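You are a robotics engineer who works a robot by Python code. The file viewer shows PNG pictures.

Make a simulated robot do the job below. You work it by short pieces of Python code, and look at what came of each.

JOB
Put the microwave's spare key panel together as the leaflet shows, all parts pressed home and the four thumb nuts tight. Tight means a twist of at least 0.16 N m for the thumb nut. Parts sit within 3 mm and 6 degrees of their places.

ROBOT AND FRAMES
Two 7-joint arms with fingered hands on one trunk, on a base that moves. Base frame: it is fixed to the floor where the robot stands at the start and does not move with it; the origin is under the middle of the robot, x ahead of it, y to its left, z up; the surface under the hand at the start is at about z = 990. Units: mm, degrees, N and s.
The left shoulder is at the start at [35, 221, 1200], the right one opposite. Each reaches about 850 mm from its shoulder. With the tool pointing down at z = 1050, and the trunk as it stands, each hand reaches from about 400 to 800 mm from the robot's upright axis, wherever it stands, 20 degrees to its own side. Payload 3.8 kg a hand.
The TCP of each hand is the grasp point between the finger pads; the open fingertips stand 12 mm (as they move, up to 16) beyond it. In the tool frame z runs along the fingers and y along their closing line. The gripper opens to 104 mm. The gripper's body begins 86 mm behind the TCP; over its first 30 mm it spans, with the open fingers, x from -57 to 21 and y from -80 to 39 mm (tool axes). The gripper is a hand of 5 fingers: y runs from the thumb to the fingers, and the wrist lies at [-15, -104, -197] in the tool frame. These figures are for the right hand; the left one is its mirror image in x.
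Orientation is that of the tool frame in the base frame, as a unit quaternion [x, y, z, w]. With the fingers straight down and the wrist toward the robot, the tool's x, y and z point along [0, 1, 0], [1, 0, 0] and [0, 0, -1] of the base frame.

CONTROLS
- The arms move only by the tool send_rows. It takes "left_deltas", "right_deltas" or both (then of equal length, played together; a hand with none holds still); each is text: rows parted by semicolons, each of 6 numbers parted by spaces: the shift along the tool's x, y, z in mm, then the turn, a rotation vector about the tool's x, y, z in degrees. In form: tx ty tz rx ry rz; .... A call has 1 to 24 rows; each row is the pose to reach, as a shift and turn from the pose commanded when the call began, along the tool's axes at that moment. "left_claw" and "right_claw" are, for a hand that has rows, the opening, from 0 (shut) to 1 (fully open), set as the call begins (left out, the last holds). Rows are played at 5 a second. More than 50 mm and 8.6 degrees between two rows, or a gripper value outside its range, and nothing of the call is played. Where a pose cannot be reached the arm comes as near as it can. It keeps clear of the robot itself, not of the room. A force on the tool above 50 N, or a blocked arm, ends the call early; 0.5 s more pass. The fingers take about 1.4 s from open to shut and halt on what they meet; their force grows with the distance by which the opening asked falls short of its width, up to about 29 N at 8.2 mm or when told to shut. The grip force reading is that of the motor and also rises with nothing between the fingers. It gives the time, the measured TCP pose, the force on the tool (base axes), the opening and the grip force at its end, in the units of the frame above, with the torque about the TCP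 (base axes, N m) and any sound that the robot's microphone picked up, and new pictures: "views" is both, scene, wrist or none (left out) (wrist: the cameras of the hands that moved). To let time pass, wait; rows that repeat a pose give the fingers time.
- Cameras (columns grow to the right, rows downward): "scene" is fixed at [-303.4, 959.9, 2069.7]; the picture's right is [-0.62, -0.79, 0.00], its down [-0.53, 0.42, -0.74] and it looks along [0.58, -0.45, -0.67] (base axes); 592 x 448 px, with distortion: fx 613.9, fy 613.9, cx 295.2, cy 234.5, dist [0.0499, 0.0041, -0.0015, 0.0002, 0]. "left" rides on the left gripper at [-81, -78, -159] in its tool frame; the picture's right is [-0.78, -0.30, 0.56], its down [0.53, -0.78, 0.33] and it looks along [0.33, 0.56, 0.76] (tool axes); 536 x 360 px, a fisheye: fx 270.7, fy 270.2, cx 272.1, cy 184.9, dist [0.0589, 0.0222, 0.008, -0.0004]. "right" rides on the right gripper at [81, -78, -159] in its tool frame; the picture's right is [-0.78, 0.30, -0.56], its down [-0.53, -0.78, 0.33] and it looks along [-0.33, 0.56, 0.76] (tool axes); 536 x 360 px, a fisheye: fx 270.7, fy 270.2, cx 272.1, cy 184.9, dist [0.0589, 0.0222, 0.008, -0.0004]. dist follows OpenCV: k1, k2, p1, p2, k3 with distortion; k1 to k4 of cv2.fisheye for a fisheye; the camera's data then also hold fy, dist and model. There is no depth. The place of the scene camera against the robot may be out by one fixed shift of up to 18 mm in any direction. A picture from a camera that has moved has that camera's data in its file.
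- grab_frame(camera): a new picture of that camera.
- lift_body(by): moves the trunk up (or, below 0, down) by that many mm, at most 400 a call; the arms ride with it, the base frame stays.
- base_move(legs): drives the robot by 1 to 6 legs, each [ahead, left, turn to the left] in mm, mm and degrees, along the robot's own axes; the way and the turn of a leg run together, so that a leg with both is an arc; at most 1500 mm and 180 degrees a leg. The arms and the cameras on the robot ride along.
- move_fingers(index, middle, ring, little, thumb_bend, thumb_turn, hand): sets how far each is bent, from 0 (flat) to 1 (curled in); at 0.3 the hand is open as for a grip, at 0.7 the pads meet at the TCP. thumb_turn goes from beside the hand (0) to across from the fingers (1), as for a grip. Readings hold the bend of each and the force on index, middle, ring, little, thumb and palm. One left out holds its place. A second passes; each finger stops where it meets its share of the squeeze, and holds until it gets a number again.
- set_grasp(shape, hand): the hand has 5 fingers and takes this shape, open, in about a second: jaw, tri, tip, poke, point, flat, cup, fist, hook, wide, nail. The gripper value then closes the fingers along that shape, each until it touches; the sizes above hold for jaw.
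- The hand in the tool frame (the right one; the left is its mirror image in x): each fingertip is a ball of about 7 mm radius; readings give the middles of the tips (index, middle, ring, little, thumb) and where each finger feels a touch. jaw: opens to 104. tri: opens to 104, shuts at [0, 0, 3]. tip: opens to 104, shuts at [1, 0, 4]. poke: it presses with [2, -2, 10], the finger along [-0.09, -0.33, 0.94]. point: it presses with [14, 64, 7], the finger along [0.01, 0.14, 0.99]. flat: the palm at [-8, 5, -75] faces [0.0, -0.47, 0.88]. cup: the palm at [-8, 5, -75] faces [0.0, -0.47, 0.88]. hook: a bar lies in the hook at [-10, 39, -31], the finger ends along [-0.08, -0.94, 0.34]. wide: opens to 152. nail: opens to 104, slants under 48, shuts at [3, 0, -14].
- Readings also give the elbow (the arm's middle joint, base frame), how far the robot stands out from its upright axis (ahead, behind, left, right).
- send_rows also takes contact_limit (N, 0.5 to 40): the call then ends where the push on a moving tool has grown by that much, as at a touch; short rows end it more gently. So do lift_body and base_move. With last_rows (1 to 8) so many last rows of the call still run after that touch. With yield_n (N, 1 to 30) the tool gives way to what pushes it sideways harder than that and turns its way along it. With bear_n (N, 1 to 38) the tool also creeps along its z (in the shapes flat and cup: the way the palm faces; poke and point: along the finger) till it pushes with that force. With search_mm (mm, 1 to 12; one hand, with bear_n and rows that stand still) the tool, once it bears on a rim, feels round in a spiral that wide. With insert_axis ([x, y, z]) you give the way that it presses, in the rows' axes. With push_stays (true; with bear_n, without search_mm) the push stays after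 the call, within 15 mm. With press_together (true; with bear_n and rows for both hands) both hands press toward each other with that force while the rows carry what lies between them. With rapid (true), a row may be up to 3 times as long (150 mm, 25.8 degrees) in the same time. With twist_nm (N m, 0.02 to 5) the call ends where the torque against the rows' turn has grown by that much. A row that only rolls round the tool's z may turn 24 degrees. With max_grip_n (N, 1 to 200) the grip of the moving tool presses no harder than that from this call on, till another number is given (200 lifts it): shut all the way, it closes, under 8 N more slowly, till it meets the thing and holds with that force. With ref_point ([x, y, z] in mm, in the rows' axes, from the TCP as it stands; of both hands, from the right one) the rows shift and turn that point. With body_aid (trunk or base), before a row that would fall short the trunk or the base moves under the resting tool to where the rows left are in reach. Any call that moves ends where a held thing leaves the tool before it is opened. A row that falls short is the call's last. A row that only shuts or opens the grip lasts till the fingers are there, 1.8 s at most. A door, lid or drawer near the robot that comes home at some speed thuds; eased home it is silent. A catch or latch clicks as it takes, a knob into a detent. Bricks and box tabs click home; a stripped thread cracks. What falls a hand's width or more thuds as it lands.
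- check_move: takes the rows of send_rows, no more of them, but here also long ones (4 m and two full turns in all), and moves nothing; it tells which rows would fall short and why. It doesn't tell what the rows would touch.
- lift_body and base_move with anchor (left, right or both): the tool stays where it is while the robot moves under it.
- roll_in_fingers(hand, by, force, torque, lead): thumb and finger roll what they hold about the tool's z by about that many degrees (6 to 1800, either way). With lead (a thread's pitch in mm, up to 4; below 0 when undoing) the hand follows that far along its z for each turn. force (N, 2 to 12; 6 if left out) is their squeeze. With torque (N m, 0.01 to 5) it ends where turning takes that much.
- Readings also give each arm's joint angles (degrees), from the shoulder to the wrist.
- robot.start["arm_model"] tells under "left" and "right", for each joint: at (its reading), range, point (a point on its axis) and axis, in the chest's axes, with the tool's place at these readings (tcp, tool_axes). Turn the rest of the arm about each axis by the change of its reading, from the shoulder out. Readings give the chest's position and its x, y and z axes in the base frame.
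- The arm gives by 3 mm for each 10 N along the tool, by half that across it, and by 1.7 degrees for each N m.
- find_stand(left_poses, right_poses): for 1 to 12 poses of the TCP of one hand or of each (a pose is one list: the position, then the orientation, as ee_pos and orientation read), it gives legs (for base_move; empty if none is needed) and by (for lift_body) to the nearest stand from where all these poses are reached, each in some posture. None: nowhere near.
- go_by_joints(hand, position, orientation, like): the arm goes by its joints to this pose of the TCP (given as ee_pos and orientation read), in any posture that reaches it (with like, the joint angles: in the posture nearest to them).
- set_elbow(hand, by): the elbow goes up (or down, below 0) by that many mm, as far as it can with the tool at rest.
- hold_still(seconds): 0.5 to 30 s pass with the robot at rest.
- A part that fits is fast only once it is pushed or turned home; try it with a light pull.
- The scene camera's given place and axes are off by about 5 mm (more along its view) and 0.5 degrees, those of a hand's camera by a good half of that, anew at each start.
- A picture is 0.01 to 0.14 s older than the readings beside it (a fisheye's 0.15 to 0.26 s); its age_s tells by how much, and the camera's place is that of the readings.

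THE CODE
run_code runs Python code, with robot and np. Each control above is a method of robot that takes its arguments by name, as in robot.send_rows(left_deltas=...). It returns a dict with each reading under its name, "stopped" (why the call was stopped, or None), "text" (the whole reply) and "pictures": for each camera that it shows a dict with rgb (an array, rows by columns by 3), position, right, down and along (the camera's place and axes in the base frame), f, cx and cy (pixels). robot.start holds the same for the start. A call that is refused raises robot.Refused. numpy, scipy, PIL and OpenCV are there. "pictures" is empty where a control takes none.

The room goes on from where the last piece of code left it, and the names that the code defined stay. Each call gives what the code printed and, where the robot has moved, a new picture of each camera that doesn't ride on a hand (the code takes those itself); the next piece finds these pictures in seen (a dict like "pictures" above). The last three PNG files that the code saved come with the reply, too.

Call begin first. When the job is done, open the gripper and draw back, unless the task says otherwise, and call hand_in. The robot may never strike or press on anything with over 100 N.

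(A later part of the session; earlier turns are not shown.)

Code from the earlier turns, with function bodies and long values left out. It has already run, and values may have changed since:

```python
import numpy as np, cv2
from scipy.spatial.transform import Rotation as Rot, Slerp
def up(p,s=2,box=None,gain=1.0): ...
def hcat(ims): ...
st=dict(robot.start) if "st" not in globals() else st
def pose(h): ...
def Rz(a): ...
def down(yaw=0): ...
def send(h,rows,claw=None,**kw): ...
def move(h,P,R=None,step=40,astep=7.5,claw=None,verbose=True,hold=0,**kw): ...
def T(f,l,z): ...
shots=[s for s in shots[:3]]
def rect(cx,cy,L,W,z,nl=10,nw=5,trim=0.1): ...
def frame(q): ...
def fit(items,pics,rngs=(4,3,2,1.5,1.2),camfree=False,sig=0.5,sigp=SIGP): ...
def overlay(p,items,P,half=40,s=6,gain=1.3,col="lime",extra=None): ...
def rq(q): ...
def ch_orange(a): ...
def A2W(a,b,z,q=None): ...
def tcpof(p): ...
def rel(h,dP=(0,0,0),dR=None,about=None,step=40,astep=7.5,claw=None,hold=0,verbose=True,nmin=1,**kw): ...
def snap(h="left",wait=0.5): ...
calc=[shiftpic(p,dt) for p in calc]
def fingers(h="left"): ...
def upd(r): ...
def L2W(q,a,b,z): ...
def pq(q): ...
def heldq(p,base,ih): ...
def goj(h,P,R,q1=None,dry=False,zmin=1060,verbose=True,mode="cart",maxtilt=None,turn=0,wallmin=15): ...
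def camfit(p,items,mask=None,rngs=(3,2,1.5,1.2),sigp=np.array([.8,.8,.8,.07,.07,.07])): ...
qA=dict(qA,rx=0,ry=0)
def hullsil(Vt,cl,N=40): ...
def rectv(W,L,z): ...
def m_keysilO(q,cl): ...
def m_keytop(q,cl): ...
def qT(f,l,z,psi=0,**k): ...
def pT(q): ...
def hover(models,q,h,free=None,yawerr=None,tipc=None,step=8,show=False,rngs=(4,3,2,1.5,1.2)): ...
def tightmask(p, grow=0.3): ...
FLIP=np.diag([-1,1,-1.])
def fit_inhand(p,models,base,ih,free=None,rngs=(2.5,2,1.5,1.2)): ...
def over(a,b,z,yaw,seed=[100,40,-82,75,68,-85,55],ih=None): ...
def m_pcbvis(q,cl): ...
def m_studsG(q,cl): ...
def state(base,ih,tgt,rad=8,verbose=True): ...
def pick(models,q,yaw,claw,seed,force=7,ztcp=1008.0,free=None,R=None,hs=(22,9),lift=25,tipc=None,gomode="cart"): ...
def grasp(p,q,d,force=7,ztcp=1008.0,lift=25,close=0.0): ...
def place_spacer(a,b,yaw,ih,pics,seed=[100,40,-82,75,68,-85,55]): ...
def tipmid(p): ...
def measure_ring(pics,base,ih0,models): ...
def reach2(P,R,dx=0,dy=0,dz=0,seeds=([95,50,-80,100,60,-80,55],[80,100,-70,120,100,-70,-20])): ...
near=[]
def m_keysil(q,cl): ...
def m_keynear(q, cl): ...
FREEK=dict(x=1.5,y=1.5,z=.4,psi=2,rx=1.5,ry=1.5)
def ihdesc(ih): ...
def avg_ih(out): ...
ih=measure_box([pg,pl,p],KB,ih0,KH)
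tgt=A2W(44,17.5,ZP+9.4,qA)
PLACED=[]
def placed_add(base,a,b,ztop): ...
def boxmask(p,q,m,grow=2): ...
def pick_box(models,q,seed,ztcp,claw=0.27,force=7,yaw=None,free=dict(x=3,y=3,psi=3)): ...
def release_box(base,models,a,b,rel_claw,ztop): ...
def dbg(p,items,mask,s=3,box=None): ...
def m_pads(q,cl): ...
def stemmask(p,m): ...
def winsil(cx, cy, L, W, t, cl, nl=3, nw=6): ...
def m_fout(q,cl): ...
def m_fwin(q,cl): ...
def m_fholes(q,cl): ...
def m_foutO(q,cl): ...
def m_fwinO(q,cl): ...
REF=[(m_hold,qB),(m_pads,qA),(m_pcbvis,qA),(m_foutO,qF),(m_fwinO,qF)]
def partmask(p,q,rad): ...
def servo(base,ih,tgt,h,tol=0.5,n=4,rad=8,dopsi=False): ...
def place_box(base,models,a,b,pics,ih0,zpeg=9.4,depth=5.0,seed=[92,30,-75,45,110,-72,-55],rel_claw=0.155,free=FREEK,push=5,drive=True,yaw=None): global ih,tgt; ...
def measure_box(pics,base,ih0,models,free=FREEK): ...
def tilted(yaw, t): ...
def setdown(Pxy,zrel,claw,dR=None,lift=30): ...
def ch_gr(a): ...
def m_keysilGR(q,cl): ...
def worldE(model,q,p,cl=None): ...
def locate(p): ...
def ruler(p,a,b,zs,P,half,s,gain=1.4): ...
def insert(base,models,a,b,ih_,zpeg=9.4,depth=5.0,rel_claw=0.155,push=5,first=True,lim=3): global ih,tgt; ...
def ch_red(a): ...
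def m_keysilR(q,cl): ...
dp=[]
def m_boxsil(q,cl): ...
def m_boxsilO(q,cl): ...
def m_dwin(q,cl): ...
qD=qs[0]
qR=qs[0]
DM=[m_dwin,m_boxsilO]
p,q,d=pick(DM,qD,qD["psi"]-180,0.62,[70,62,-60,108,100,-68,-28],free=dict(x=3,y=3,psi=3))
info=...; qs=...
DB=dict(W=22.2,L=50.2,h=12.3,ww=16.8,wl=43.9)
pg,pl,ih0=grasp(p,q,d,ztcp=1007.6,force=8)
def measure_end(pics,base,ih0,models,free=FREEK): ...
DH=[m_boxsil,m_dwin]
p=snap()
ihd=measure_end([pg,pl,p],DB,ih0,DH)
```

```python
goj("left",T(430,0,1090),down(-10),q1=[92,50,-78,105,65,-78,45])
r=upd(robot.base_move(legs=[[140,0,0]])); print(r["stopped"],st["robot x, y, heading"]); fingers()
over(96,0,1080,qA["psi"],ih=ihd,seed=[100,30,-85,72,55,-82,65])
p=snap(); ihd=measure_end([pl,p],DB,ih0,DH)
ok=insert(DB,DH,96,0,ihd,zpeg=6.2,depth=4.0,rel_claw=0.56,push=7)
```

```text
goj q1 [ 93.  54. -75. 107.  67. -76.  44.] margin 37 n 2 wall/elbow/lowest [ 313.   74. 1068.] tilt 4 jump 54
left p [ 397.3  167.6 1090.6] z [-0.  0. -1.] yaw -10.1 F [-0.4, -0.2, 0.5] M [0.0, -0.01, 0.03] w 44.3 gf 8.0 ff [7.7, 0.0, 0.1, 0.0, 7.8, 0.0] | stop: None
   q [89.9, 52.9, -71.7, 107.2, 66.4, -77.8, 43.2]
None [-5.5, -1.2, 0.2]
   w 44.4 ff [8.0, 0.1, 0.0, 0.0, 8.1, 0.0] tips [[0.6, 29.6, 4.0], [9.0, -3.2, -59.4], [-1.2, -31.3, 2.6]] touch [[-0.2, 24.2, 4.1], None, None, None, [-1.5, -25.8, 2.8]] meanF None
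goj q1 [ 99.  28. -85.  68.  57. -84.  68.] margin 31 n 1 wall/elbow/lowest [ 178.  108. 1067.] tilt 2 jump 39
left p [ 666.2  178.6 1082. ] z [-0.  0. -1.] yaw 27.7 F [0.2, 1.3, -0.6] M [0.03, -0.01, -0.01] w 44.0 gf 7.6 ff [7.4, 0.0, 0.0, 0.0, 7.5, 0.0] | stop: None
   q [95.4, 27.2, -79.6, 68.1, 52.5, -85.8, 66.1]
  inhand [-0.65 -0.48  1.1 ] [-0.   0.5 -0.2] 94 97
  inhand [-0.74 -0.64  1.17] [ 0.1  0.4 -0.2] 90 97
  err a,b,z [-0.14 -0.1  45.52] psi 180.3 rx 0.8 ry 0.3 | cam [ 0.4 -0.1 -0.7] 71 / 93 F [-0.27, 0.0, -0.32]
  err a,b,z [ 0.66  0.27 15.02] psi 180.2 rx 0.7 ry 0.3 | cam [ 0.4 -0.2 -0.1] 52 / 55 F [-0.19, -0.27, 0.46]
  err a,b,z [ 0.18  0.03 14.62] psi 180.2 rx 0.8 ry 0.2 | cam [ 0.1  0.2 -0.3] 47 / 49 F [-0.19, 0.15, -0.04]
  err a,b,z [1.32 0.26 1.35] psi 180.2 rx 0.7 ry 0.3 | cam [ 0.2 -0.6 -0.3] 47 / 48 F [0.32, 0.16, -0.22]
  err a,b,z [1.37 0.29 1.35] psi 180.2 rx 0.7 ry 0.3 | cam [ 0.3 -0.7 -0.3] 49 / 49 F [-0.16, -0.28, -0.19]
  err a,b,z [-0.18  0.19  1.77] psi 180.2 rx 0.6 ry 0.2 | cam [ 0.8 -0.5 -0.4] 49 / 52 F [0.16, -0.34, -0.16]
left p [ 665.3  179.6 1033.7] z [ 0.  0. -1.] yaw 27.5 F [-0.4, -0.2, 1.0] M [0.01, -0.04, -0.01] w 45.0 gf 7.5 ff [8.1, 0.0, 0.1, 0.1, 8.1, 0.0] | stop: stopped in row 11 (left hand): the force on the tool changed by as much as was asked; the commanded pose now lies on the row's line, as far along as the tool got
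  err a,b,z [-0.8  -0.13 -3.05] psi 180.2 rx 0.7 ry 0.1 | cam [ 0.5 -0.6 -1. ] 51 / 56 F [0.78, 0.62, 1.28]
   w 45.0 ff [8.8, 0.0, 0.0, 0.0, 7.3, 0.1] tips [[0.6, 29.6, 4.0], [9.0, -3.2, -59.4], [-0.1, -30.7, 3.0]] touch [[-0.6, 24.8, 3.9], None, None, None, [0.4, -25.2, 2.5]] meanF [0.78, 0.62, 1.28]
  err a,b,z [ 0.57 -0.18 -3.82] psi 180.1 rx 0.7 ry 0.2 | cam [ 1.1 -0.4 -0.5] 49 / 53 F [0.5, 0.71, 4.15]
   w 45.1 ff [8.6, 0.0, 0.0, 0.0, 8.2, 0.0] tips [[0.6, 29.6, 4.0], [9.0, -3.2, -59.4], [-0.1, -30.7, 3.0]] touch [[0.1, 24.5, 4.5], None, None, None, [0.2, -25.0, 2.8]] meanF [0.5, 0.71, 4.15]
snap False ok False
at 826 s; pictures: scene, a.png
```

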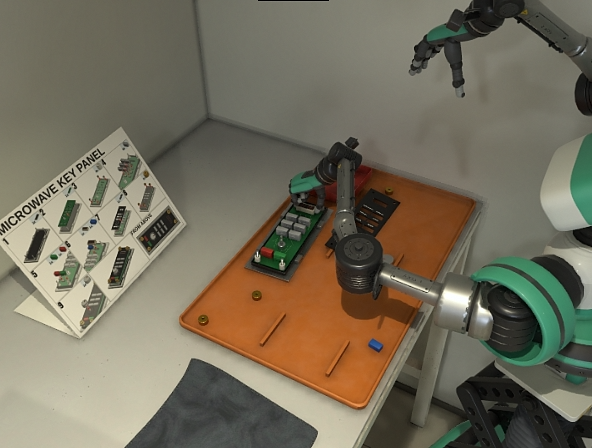

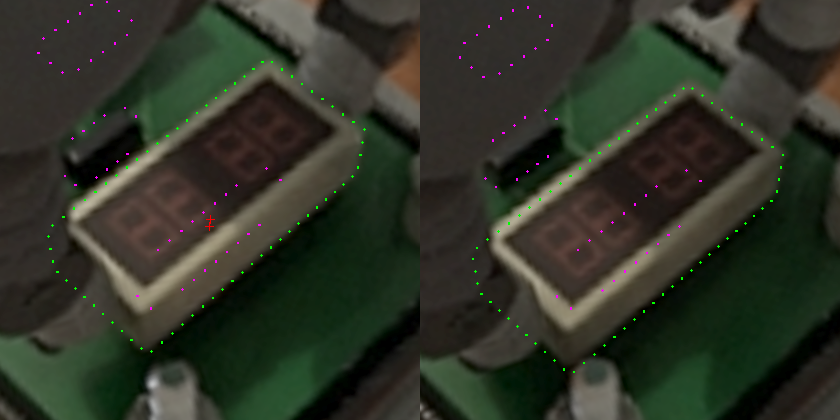

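```python
r=rel("left",[0,0,-4],step=0.5,contact_limit=7); pc,q,bot,e=state(DB,ih,tgt); fingers()
q2,ih2,info=fit_inhand(pc,DH,DB,ih,dict(x=.5,y=.5,z=2,psi=3,rx=3,ry=3)); print(ih[0],ih2[0],pq(q2))
overlay(pc,[(m_boxsil,q2),(m_dwin,q2)],tgt,40,9).save("a.png")
```

```text
left p [ 666.2  178.2 1030.1] z [ 0.  0. -1.] yaw 27.5 F [0.1, 0.6, 6.2] M [0.01, -0.01, 0.02] w 45.3 gf 8.1 ff [8.5, 0.0, 0.0, 0.0, 8.5, 0.1] | stop: None
  err a,b,z [ 0.84 -0.3  -5.55] psi 180.1 rx 0.7 ry 0.0 | cam [ 0.7 -0.4 -1. ] 38 / 49 F [-0.07, 0.29, 7.25]
   w 45.3 ff [8.4, 0.1, 0.0, 0.0, 8.4, 0.0] tips [[0.6, 29.6, 4.0], [9.0, -3.2, -59.4], [0.8, -31.4, 1.4]] touch [[-0.1, 25.4, 4.1], None, None, None, [0.0, -24.6, 1.6]] meanF [-0.07, 0.29, 7.25]
[-0.69 -0.56  1.14] [-0.1  -0.66 -0.49] {'x': 666.09, 'y': 176.87, 'z': 1030.28, 'psi': 209.22, 'rx': 1.06, 'ry': 5.87}
at 828 s; pictures: scene, a.png
```

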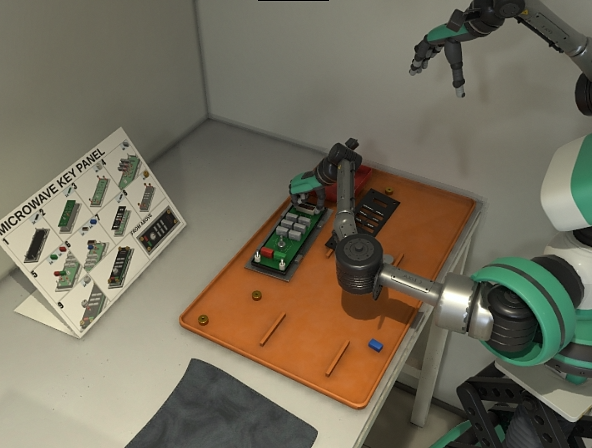

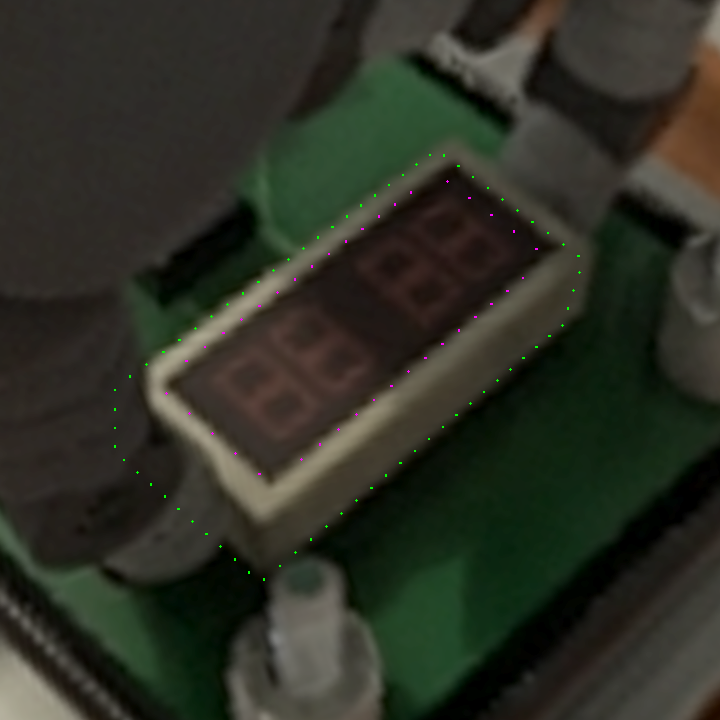

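```python
ims=[]
for p in shots[-4:]:
    pc,inf=camfit(p,REF,partmask(p,heldq(p,DB,ih),0)); best=None
    for dz in (0,2,4,6):
        ihx=(ih[0]-[0,0,dz],ih[1]); q2,ih2,info=fit_inhand(pc,DH,DB,ihx,dict(x=1,y=.3,z=2,psi=2,rx=2,ry=2))
        if best is None or info["inl"]>best[0]: best=(info["inl"],q2,ih2)
    q2=best[1]; print(best[0],best[2][0],(frame(qA)[1].T@(L2W(q2,0,0,0)-tgt)).round(2),pq(q2)); ims.append(overlay(pc,[(m_boxsil,q2),(m_dwin,q2)],tgt+[0,0,8],35,6))
hcat(ims).save("a.png")
```

```text
92 [-0.57 -0.62  0.93] [-0.17  0.11 14.28] {'x': 666.35, 'y': 177.62, 'z': 1036.18, 'psi': 207.12, 'rx': 0.88, 'ry': 0.74}
93 [-0.8  -0.02  0.68] [-0.54  0.36  9.7 ] {'x': 666.4, 'y': 178.07, 'z': 1031.6, 'psi': 207.84, 'rx': 1.11, 'ry': 0.56}
91 [-0.69 -0.11 -0.33] [0.72 0.23 9.95] {'x': 666.87, 'y': 176.89, 'z': 1031.85, 'psi': 207.71, 'rx': 2.76, 'ry': 1.78}
93 [-0.61 -0.27 -1.58] [ 0.91 -0.09  9.47] {'x': 666.67, 'y': 176.58, 'z': 1031.37, 'psi': 207.3, 'rx': 2.74, 'ry': 1.82}
at 828 s; pictures: a.png
```

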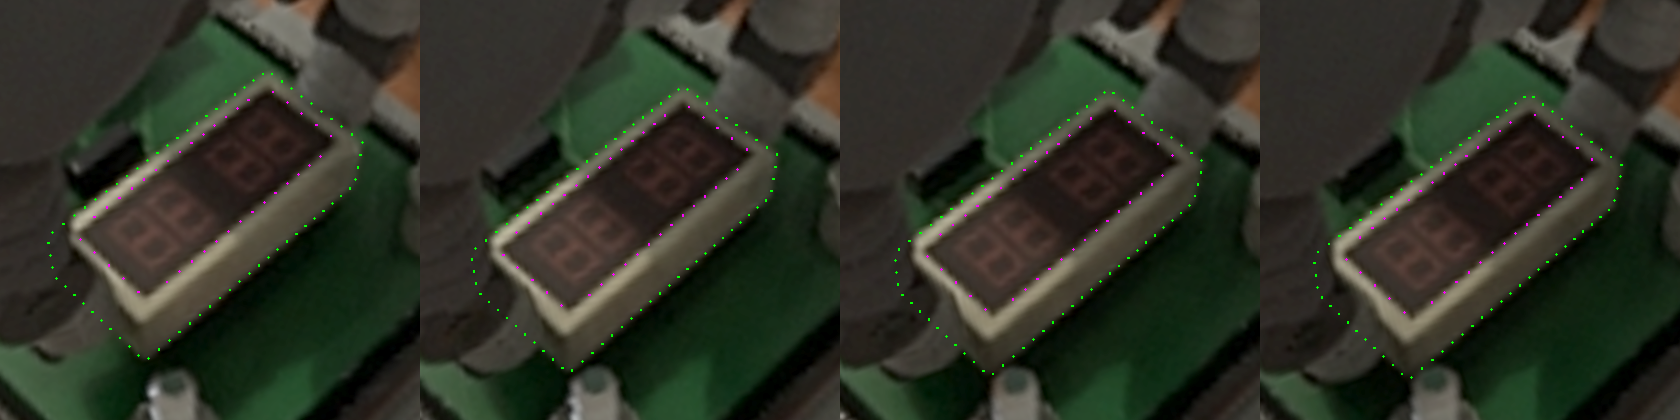

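```python
rel("left",[0,0,2.0],verbose=False); send("left",[[0]*6],claw=0.56); fingers()
rel("left",[0,0,14],step=2,verbose=False); rel("left",[0,0,30],step=12,verbose=False)
v=[snap()]
move("left",A2W(20,40,1080,qA),down(27),verbose=False); v.append(snap())
qd=dict(DB,**dict(zip("xyz",A2W(96,0,1031.4,qA))),psi=qA["psi"])
v=[camfit(p,REF,partmask(p,qd,0))[0] for p in v]
qs,_,info=fit([(m_dwin,qd,dict(x=1,y=1,z=2,psi=2,rx=3,ry=3)),(m_boxsil,qd,{})],v,rngs=(3,2,1.5,1.2)); q2=qs[0]; print(pq(q2),(frame(qA)[1].T@(L2W(q2,0,0,0)-tgt)).round(2),info["sd"],info["inl"],info["n"])
hcat([overlay(p,[(m_boxsil,q2),(m_dwin,q2)],tgt+[0,0,5],35,8) for p in v]).save("a.png")
```

```text
w 58.3 ff [0.1, 0.1, 0.0, 0.0, 0.0, 0.1] tips [[-0.2, 36.2, 4.2], [9.5, -4.0, -48.2], [0.3, -36.9, 3.0]] touch None meanF [0.01, 0.11, 0.53]
{'x': 666.45, 'y': 177.41, 'z': 1030.1, 'psi': 27.19, 'rx': 3.1, 'ry': 1.72} [0.07 0.09 8.2 ] {'0x': 0.09, '0y': 0.07, '0z': 0.19, '0psi': 0.16, '0rx': 0.62, '0ry': 0.52} 206 213
at 837 s; pictures: scene, a.png
```

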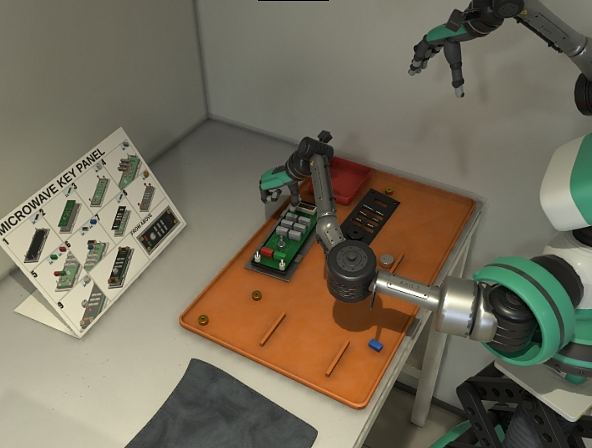

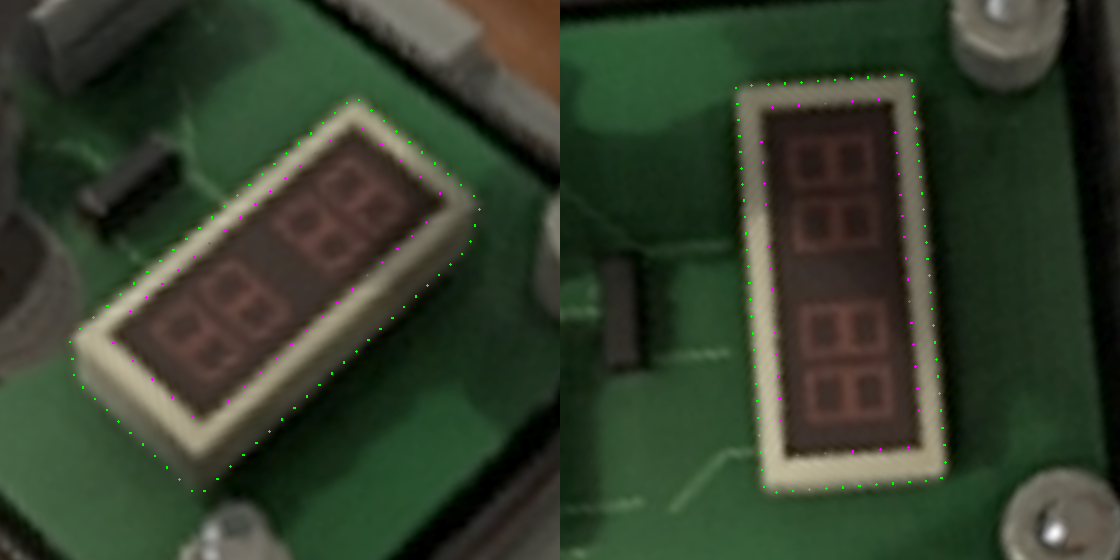

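```python
def poke(a,b,ztop,force,yaw=27.6,travel=16,lift=40,look_=True):
    R=down(yaw); tip=np.array([-2,-1,10.3]); P=A2W(a,b,ztop,qA)
    P0,_=pose("left")
    move("left",[*(P-R@tip)[:2],max(P0[2],1075)],R,verbose=False)
    move("left",P+[0,0,8]-R@tip,R,verbose=False,step=15)
    p=snap(); pc=locate(p); Pc,Rc=tcpof(pc); tp=Pc+Rc@(p["tips"][0]*[1,1,0]+[0,0,10.3]); d=P+[0,0,4]-tp; print("  tip off",(-d).round(1))
    rel("left",d,verbose=False)
    r=rel("left",[0,0,-travel],step=max(0.7,travel/22),contact_limit=force,verbose=False)
    p=snap(); pc=locate(p); Pc,Rc=tcpof(pc); print("  tip",(frame(qA)[1].T@(Pc+Rc@tip-P)).round(1),"F",st["left_mean force"],"stopped",bool(r["stopped"]))
    if lift: rel("left",[0,0,lift],step=12,verbose=False)
    return r
upd(robot.set_grasp(shape="poke",hand="left")); send("left",[[0]*6],claw=0.0); fingers()
r=poke(96,0,1030.1,15)
def measure_part(qd,models,poses,free=dict(x=1,y=1,z=2,psi=2,rx=3,ry=3)):
    v=[]
    for P,y in poses:
        move("left",P,down(y),verbose=False); p=snap(); v.append(camfit(p,REF,partmask(p,qd,0))[0])
    qs,_,info=fit([(m_,qd,free if k==0 else {}) for k,m_ in enumerate(models)],v,rngs=(3,2,1.5,1.2)); q2=qs[0]
    print(pq(q2),(frame(qA)[1].T@(frame(q2)[0]-frame(qA)[0])).round(2),info["inl"],info["n"])
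    return q2,v
q2,v=measure_part(dict(qd,z=1029),[m_dwin,m_boxsil],[(A2W(80,-10,1075,qA),27),(A2W(20,40,1080,qA),27)])
hcat([overlay(p,[(m_boxsil,q2),(m_dwin,q2)],tgt+[0,0,5],35,8) for p in v]).save("a.png")
```

```text
w 0.0 ff [0.0, 0.0, 0.0, 0.0, 0.0, 0.0] tips [[-2.0, 0.8, 2.4], [8.6, -4.1, -47.2], [-6.8, -3.4, -40.8]] touch None meanF [0.3, 0.22, 0.28]
  tip off [0.6 1.6 2.5]
   SOUND: ['heard: snap']
  tip [-0.2 -0.9 -2.7] F [-1.06, -0.11, 13.94] stopped False
{'x': 666.15, 'y': 177.86, 'z': 1027.48, 'psi': 27.61, 'rx': 1.12, 'ry': 0.7} [95.53  0.04 11.76] 198 210
at 851 s; pictures: scene, a.png
```

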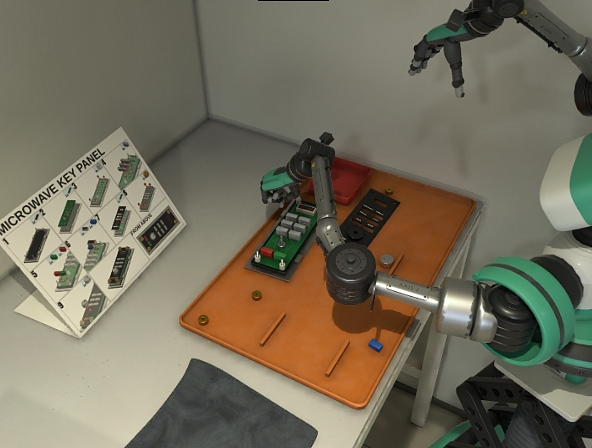

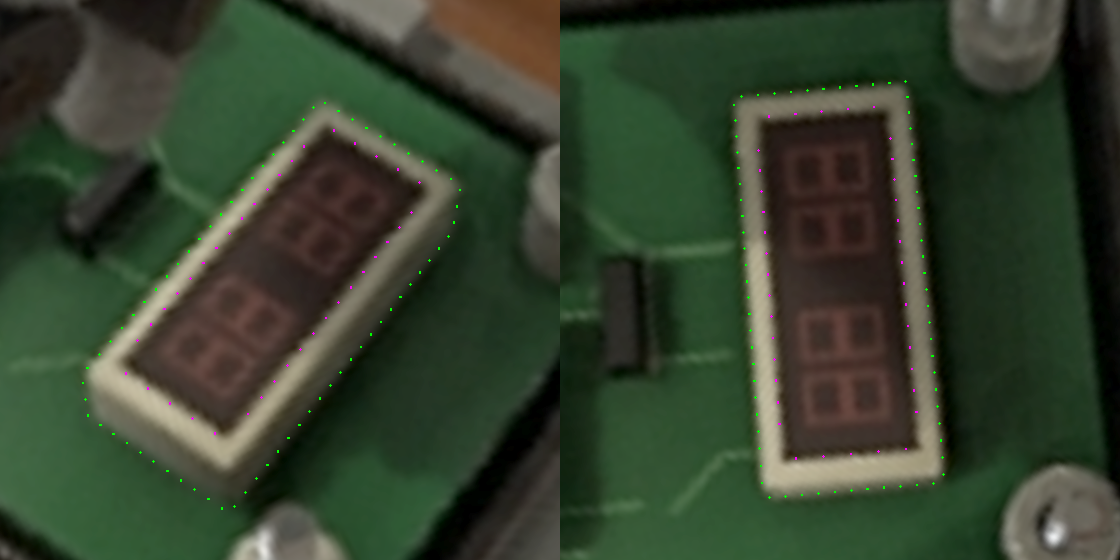

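```python
placed_add(DB,96,0,1027.7)
upd(robot.set_grasp(shape="tip",hand="left"))
for dx in (-140,-180,-220): print(dx,reach2(frame(qR)[0],down(12.3),dx,seeds=([95,80,-85,120,60,-80,60],)),reach2(frame(qR)[0]+[0,0,60],down(12.3),dx,seeds=([95,80,-85,120,60,-80,60],)))
```

```text
-140 (2, [88, 101, -85, 142, 58, -67, 60]) (3, [95, 100, -78, 141, 70, -76, 56])
-180 (10, [83, 93, -79, 134, 58, -68, 60]) (11, [88, 92, -73, 133, 68, -76, 56])
-220 (18, [76, 86, -71, 126, 58, -69, 58]) (19, [82, 84, -66, 125, 66, -77, 54])
at 852 s; pictures: scene
```

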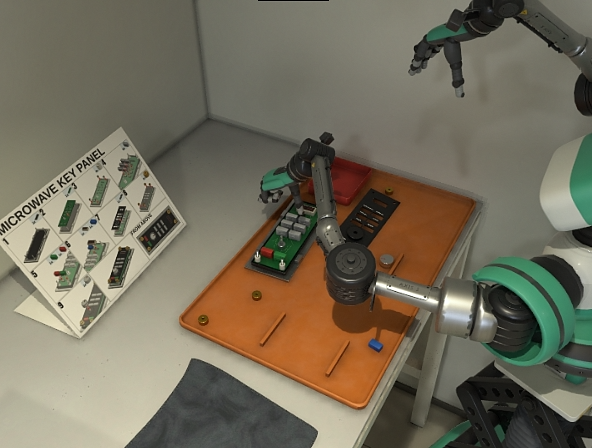

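```python
rel("left",[0,0,15],verbose=False)
r=upd(robot.base_move(legs=[[-205,0,0]])); print(r["stopped"],st["robot x, y, heading"])
RB=dict(W=16,L=27.8,h=11); qR.update(RB); qR["z"]=1006
p,q,d=pick([m_boxsilO],qR,qR["psi"],0.36,[82,84,-66,125,66,-77,54],free=dict(x=3,y=3,psi=3))
qs,_,info=fit([(m_boxsilO,q,dict(x=3,y=3,z=3,psi=3,W=1,L=1,h=3))],[dp[0],dp[1],calc[7],shots[-2],shots[-1]],camfree=True,rngs=(2,1.5,1.2)); print(pT(qs[0]),rq(qs[0]),info["sd"])
overlay(p,[(m_boxsil,q)],frame(q)[0],45,7).save("a.png")
```

```text
None [-212.8, 2.0, -0.1]
goj q1 [ 82.  87. -66. 128.  66. -77.  55.] margin 16 n 2 wall/elbow/lowest [ 336.  107. 1057.] tilt 3 jump 54
left p [ 236.1  330.2 1068.5] z [-0. -0. -1.] yaw 12.3 F [0.2, -0.7, -0.3] M [0.01, -0.03, 0.0] w 36.6 gf 0.1 ff [0.0, 0.1, 0.0, 0.0, 0.1, 0.1] | stop: None
   q [84.0, 87.0, -68.3, 127.6, 66.7, -76.8, 54.6]
  part f 346.3 l 213.7 z 1006.0 psi(T) -10.4 rx 0.0 ry 0.0 inl 56 / 60 pinch off [-0.8 -1.7 38. ]
  part f 345.3 l 212.4 z 1006.0 psi(T) -9.0 rx 0.0 ry 0.0 inl 51 / 55 pinch off [ 0.3  0.8 13.4]
f 345.1 l 212.0 z 1008.1 psi(T) -10.4 rx 0.0 ry 0.0 {'x': 235.97, 'y': 329.2, 'z': 1008.07, 'psi': 12.44, 'W': 15.8, 'L': 27.5, 'h': 11.35} {'0x': 0.46, '0y': 0.39, '0z': 0.98, '0psi': 0.26, '0W': 0.14, '0L': 0.17, '0h': 0.4}
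at 864 s; pictures: scene, a.png
```

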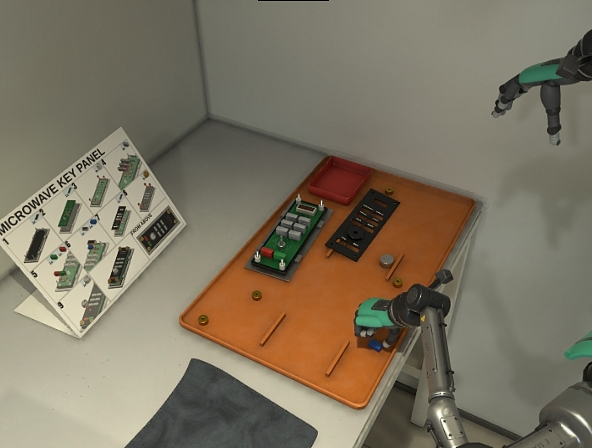

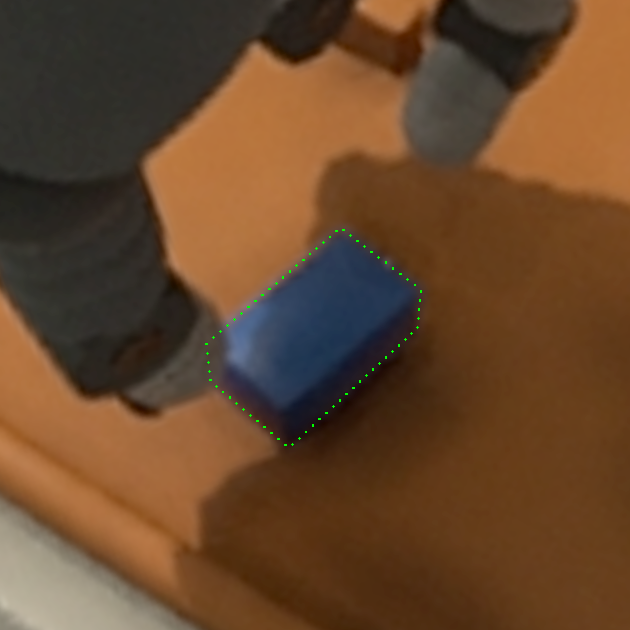

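```python
RB=dict(W=15.9,L=27.7,h=12); q.update(RB); q["z"]=1007.3
p,q,d=hover([m_boxsilO],q,9,dict(x=3,y=3,psi=3),rngs=(2.5,2,1.5,1.2))
pg,pl,ih0=grasp(p,q,d,ztcp=1007.6,force=8)
assert min(st["left_finger forces"][0],st["left_finger forces"][4])>1.5
rel("left",[0,0,50],step=25,verbose=False); p=snap()
BH=[m_boxsil]
ihb=measure_end([pg,pl,p],RB,ih0,BH)
im=overlay(p,[(m_boxsil,heldq(p,RB,ihb))],tcpof(p)[0],30,8)
goj("left",T(400,130,1095),down(15),q1=[95,60,-80,110,60,-80,60])
r=upd(robot.base_move(legs=[[207,0,0]])); print(r["stopped"],st["robot x, y, heading"]); fingers()
over(68,0,1085,qA["psi"],ih=ihb,seed=[100,30,-85,72,55,-82,65])
p=snap(); ihb=measure_end([pl,p],RB,ih0,BH)
hcat([im,overlay(p,[(m_boxsil,heldq(p,RB,ihb))],tcpof(p)[0],30,8)]).save("b.png")
ok=insert(RB,BH,68,0,ihb,zpeg=6.2,depth=4.0,rel_claw=0.34,push=5)
```

```text
part f 344.8 l 212.1 z 1007.3 psi(T) -9.7 rx 0.0 ry 0.0 inl 48 / 56 pinch off [ 0.7  1.4 12.2]
left p [ 237.4  330.4 1007.5] z [ 0. -0. -1.] yaw 12.3 F [-0.8, 0.2, 2.0] M [0.06, -0.01, 0.01] w 36.8 gf 0.0 ff [1.3, 0.1, 0.1, 0.1, 0.0, 0.0] | stop: stopped in row 6 (left hand): the force on the tool changed by as much as was asked; the commanded pose now lies on the row's line, as far along as the tool got
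   w 36.8 ff [1.3, 0.1, 0.1, 0.1, 0.0, 0.0] tips [[-0.2, 26.3, 3.8], [8.6, -4.1, -47.2], [0.5, -26.8, 3.3]] touch [[-2.7, 27.9, 12.2], None, None, None, None] meanF None
   w 19.8 ff [10.6, 0.1, 0.0, 0.0, 8.2, 0.0] tips [[0.9, 19.2, 5.8], [8.1, -3.4, -56.7], [0.4, -19.5, 3.1]] touch [[0.4, 16.1, 5.5], None, None, None, [0.1, -14.6, 3.0]] meanF [1.07, 0.18, 2.34]
  grasp z 1007.5 ih0 (array([ 0.46, -0.48,  0.24]), array([ 0.07,  0.1 , -0.62])) w 19.7 [8.6, 0.0, 0.1, 0.0, 8.5, 0.0]
  inhand [ 0.99 -0.1   0.26] [ 0.1 -0.7 -0.4] 47 53
  inhand [0.55 0.11 0.53] [ 1.3  2.5 -1.3] 54 55
  inhand [0.6  0.16 0.46] [ 1.7  1.8 -1.1] 54 55
goj q1 [ 97.  65. -78. 111.  64. -84.  60.] margin 31 n 1 wall/elbow/lowest [ 420.  113. 1070.] tilt 1 jump 21
left p [ 318.6  274.5 1094.7] z [-0.    0.01 -1.  ] yaw 15.0 F [0.3, -0.5, -0.3] M [-0.02, 0.0, -0.02] w 19.7 gf 8.4 ff [8.5, 0.1, 0.0, 0.0, 8.3, 0.0] | stop: None
   q [93.0, 64.6, -74.1, 110.9, 62.3, -85.2, 59.1]
None [-4.7, 2.7, 0.2]
   w 19.7 ff [8.5, 0.0, 0.1, 0.0, 8.4, 0.0] tips [[0.4, 17.9, 4.0], [8.1, -3.3, -58.2], [0.4, -19.5, 3.1]] touch [[0.3, 13.8, 4.0], None, None, None, [0.6, -13.9, 3.3]] meanF None
goj q1 [ 99.  32. -84.  72.  57. -84.  67.] margin 31 n 1 wall/elbow/lowest [ 204.  118. 1074.] tilt 2 jump 39
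left p [ 653.2  200.4 1085.4] z [-0.  0. -1.] yaw 27.7 F [0.0, 0.3, 1.3] M [-0.01, 0.02, 0.05] w 19.8 gf 8.1 ff [8.4, 0.0, 0.0, 0.0, 8.3, 0.1] | stop: None
   q [96.1, 32.0, -80.0, 72.5, 54.0, -86.1, 65.9]
  inhand [0.55 0.11 0.53] [ 1.3  2.5 -1.3] 54 55
  inhand [ 0.76 -0.14  0.2 ] [ 1.3 -1.1 -0.5] 52 54
  err a,b,z [ 0.39 -0.32 50.71] psi 1.1 rx 0.2 ry 1.6 | cam [ 0.5  0.5 -1. ] 72 / 88 F [0.15, -0.25, 0.03]
  err a,b,z [-1.18  0.74 13.01] psi 0.1 rx 0.3 ry 1.7 | cam [ 0.9  0.4 -0.6] 53 / 76 F [-0.21, 0.12, -0.15]
  err a,b,z [-1.24  0.84 12.98] psi 0.1 rx 0.3 ry 1.7 | cam [ 0.9  0.4 -0.7] 55 / 77 F [-0.16, -0.11, -0.3]
  err a,b,z [ 1.07 -0.1   2.9 ] psi 0.0 rx 0.3 ry 1.6 | cam [ 0.6  0.3 -0.3] 52 / 67 F [-0.18, 0.24, -0.45]
  err a,b,z [ 1.01 -0.02  3.28] psi 0.0 rx 0.3 ry 1.6 | cam [0.5 0.5 0. ] 54 / 67 F [-0.04, 0.06, 0.11]
  err a,b,z [-1.19  0.52  3.19] psi 0.2 rx 0.1 ry 1.6 | cam [ 0.9  1.1 -0.4] 67 / 69 F [0.09, -0.09, -0.2]
  err a,b,z [0.36 0.44 2.5 ] psi 0.1 rx 0.2 ry 1.6 | cam [ 0.4  0.1 -0.3] 62 / 63 F [-0.37, 0.28, -0.33]
  err a,b,z [0.41 0.36 2.47] psi 0.1 rx 0.2 ry 1.6 | cam [ 0.3  0.  -0.3] 63 / 65 F [-0.18, 0.03, -0.19]
left p [ 653.1  201.3 1033.6] z [-0.  0. -1.] yaw 26.7 F [0.4, 0.5, 0.4] M [0.04, -0.02, 0.03] w 19.5 gf 7.9 ff [8.8, 0.0, 0.1, 0.0, 8.2, 0.1] | stop: stopped in row 11 (left hand): the force on the tool changed by as much as was asked; the commanded pose now lies on the row's line, as far along as the tool got
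  err a,b,z [-0.   -0.47 -1.67] psi 0.1 rx 0.2 ry 1.6 | cam [ 0.3  0.9 -0.7] 48 / 71 F [0.56, 0.47, 0.26]
   w 19.5 ff [9.4, 0.0, 0.0, 0.0, 7.9, 0.0] tips [[0.4, 17.9, 4.0], [8.1, -3.3, -58.2], [0.4, -19.5, 3.1]] touch [[-0.5, 13.5, 4.9], None, None, None, [0.3, -14.3, 2.9]] meanF [0.56, 0.47, 0.26]
snap False ok False
at 892 s; pictures: scene, b.png, a.png
```

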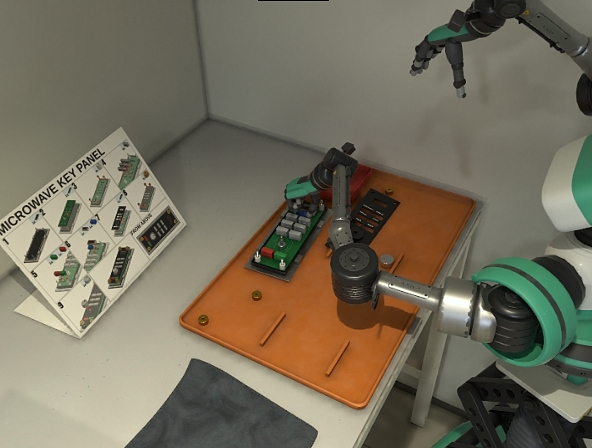

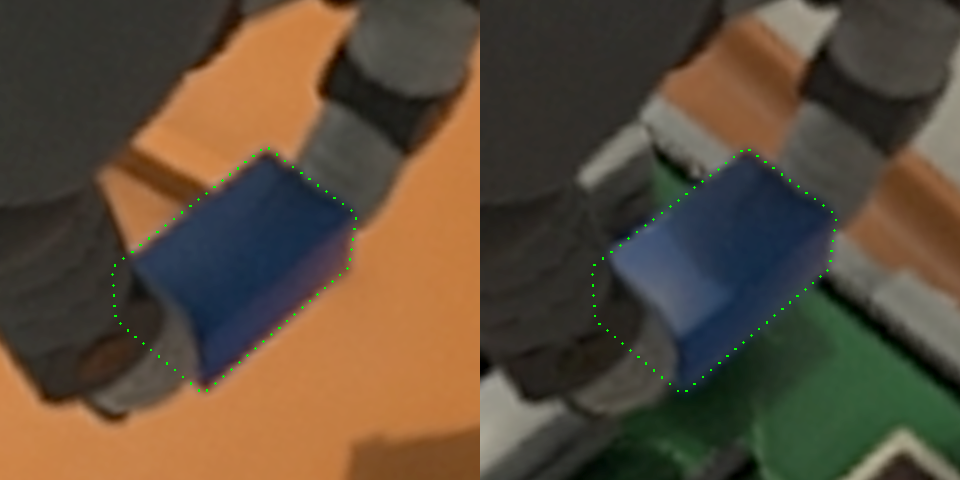

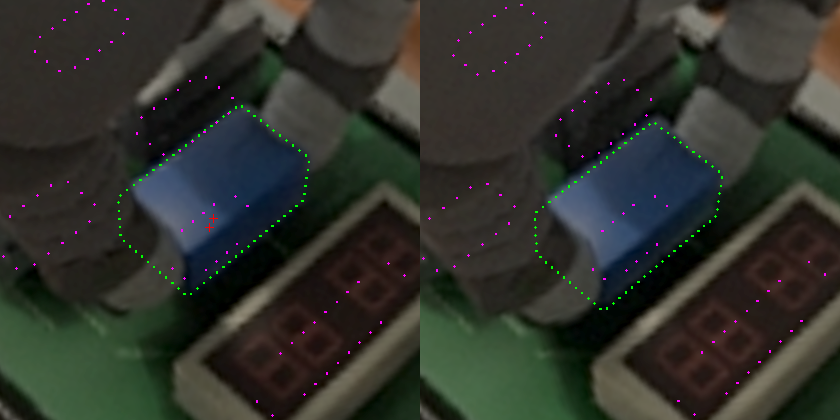

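```python
qDs=dict(DB,**dict(zip("xyz",A2W(95.8,0,1027.8,qA))),psi=qA["psi"]); PLACED.pop()
def m_dwin2(q,cl): return m_dwin(q,cl)
REF=REF+[(m_dwin2,qDs)]
def blue_state():
    pc,q,bot,e=state(RB,ih,tgt); best=None
    for dz in (0,2):
        ihx=(ih[0]-[0,0,dz],ih[1]); q2,ih2,info=fit_inhand(pc,BH,RB,ihx,dict(x=1,y=.3,z=2,psi=2,rx=2,ry=2))
        if best is None or info["inl"]>best[0]: best=(info["inl"],q2,ih2)
    q2=best[1]; print("  true:",best[0],best[2][0],(frame(qA)[1].T@(L2W(q2,0,0,-12)-tgt)).round(2),pq(q2)); return pc,q2
blue_state()
r=rel("left",[0,0,-3.5],step=0.5,contact_limit=6); fingers()
pc,q2=blue_state()
overlay(pc,[(m_boxsil,q2),(m_dwin,qDs)],tgt+[0,0,5],40,9).save("a.png")
```

```text
err a,b,z [ 0.65 -0.58 -1.34] psi 0.0 rx 0.1 ry 1.6 | cam [ 0.4  0.4 -0.3] 87 / 100 F [1.04, 0.8, 1.0]
  true: 47 [ 0.79 -0.16 -0.61] [ 0.23 -0.67 -0.35] {'x': 653.29, 'y': 201.42, 'z': 1033.53, 'psi': 27.12, 'rx': 1.46, 'ry': 1.94}
left p [ 653.3  201.5 1030.6] z [-0.  0. -1.] yaw 26.8 F [2.0, 1.4, 3.3] M [0.03, -0.05, 0.0] w 19.5 gf 8.0 ff [10.4, 0.0, 0.0, 0.0, 7.8, 0.0] | stop: None
   w 19.5 ff [10.4, 0.0, 0.0, 0.0, 7.8, 0.0] tips [[0.4, 17.9, 4.0], [8.1, -3.3, -58.2], [0.4, -19.5, 3.1]] touch [[0.2, 14.1, 5.7], None, None, None, [-0.1, -13.5, 2.8]] meanF None
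  err a,b,z [ 0.8  -0.5  -3.11] psi 0.1 rx 0.2 ry 1.4 | cam [ 0.5 -0.2 -0.2] 87 / 107 F [2.44, 0.88, 4.17]
  true: 48 [ 0.74  0.11 -0.96] [ 0.14 -0.24 -1.77] {'x': 653.66, 'y': 201.38, 'z': 1032.11, 'psi': 27.3, 'rx': 2.96, 'ry': 2.15}
at 894 s; pictures: scene, a.png
```

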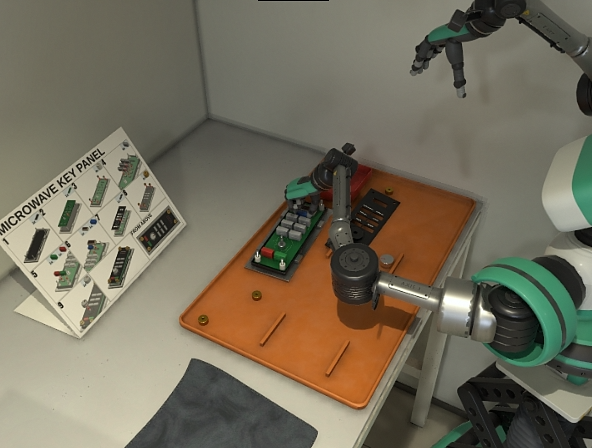

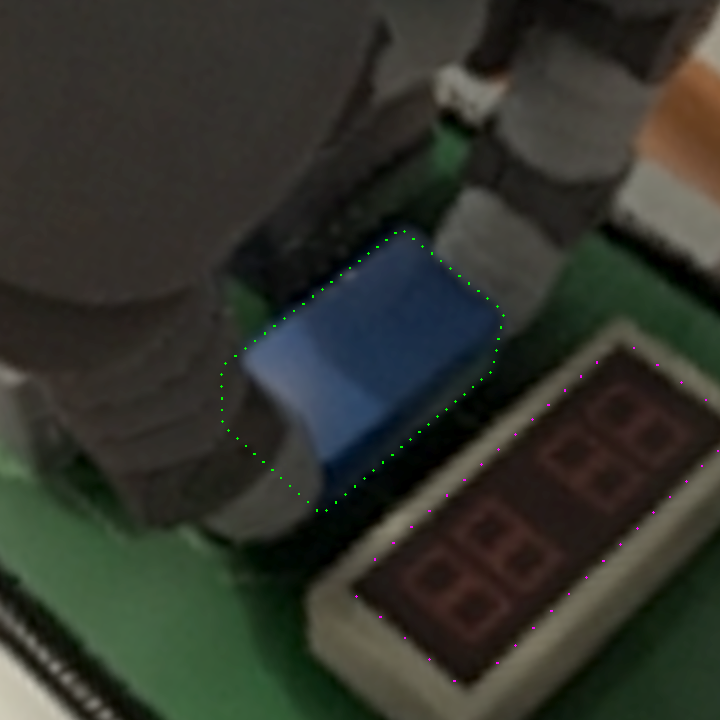

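```python
RA=frame(qA)[1]
r=rel("left",RA@[0,0.9,-2.5],step=0.5,contact_limit=6); pc,q2=blue_state()
rel("left",[0,0,1.5],verbose=False); send("left",[[0]*6],claw=0.34); fingers()
rel("left",[0,0,14],step=2,verbose=False); rel("left",[0,0,30],step=12,verbose=False)
qr=dict(RB,**dict(zip("xyz",A2W(68,0,q2["z"],qA))),psi=qA["psi"])
q2,v=measure_part(qr,BH,[(A2W(50,-10,1075,qA),27),(A2W(-5,50,1080,qA),27)])
hcat([overlay(p,[(m_boxsil,q2)],tgt+[0,0,5],35,8) for p in v]).save("a.png")
```

```text
left p [ 653.1  200.7 1030.3] z [-0.  0. -1.] yaw 26.8 F [0.6, -0.4, 4.8] M [-0.04, -0.03, -0.01] w 19.5 gf 7.5 ff [9.5, 0.0, 0.0, 0.0, 9.5, 0.0] | stop: None
  err a,b,z [ 1.12 -0.12 -3.56] psi -0.0 rx 0.2 ry 1.5 | cam [ 1.3  0.4 -0.5] 84 / 102 F [-0.02, -0.53, 5.44]
  true: 46 [ 0.8   0.01 -0.86] [ 0.16  0.06 -2.29] {'x': 654.04, 'y': 201.3, 'z': 1031.57, 'psi': 27.15, 'rx': 3.98, 'ry': 2.61}
   w 36.3 ff [0.0, 0.1, 0.0, 0.0, 0.0, 0.0] tips [[-0.7, 25.1, 4.1], [7.7, -4.1, -47.7], [0.5, -25.7, 2.9]] touch None meanF [-0.07, -0.13, 0.6]
{'x': 653.89, 'y': 201.94, 'z': 1030.26, 'psi': 25.81, 'rx': -2.93, 'ry': -6.9} [68.51  0.33 14.54] 101 115
at 905 s; pictures: scene, a.png
```

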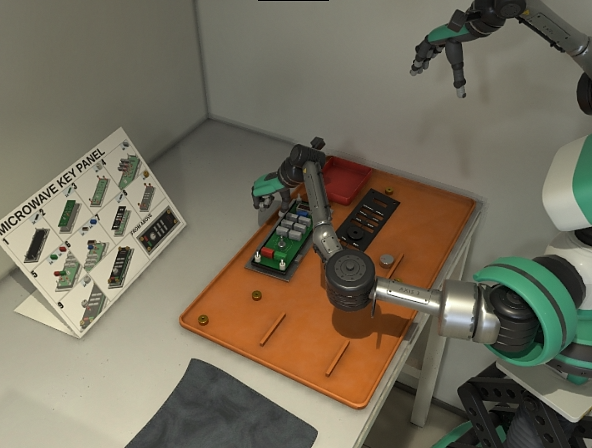

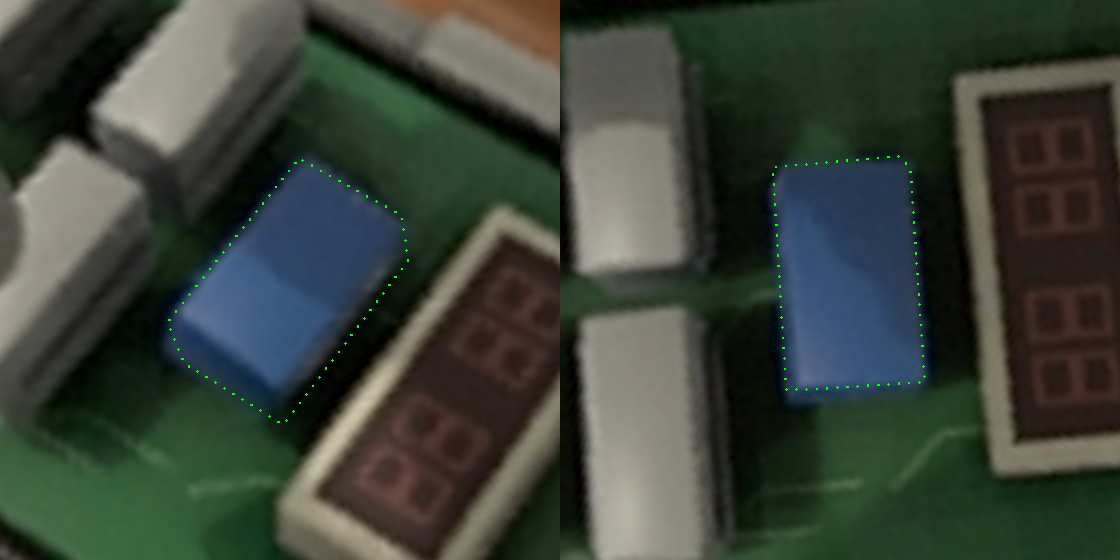

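```python
upd(robot.set_grasp(shape="poke",hand="left")); send("left",[[0]*6],claw=0.0)
r=poke(68,0,1030.2,15)
qr=dict(RB,**dict(zip("xyz",A2W(68,0,1027.7,qA))),psi=qA["psi"])
def ch_blue(a): return 1.5*(a[...,2:3]-a[...,1:2])
def m_boxsilB(q,cl): return m_boxsil(q,cl)
m_boxsilB.chan=ch_blue
q2,v=measure_part(qr,[m_boxsilB],[(A2W(50,-10,1075,qA),27),(A2W(-5,50,1080,qA),27),(A2W(-50,0,1085,qA),10)])
hcat([overlay(p,[(m_boxsil,q2)],tgt+[0,0,5],35,7) for p in v]).save("a.png"); up(v[2]).save("b.png")
```

```text
tip off [ 1.1 -1.8  6.8]
   SOUND: ['heard: snap']
left p [ 649.8  206.2 1038.4] z [ 0.01 -0.   -1.  ] yaw 28.2 F [-0.6, 0.5, 1.4] M [0.0, -0.02, -0.03] w 0.1 gf 0.0 ff [2.1, 0.0, 0.0, 0.0, 0.1, 0.0] | stop: stopped in row 22 (left hand): the force on the tool changed by as much as was asked; the commanded pose now lies on the row's line, as far along as the tool got
  tip [-2.7 -2.3 -1.9] F [0.21, 0.47, 2.97] stopped True
{'x': 652.9, 'y': 202.57, 'z': 1028.12, 'psi': 26.98, 'rx': -0.76, 'ry': -0.68} [67.49 -0.26 12.4 ] 153 158
at 921 s; pictures: scene, a.png, b.png
```

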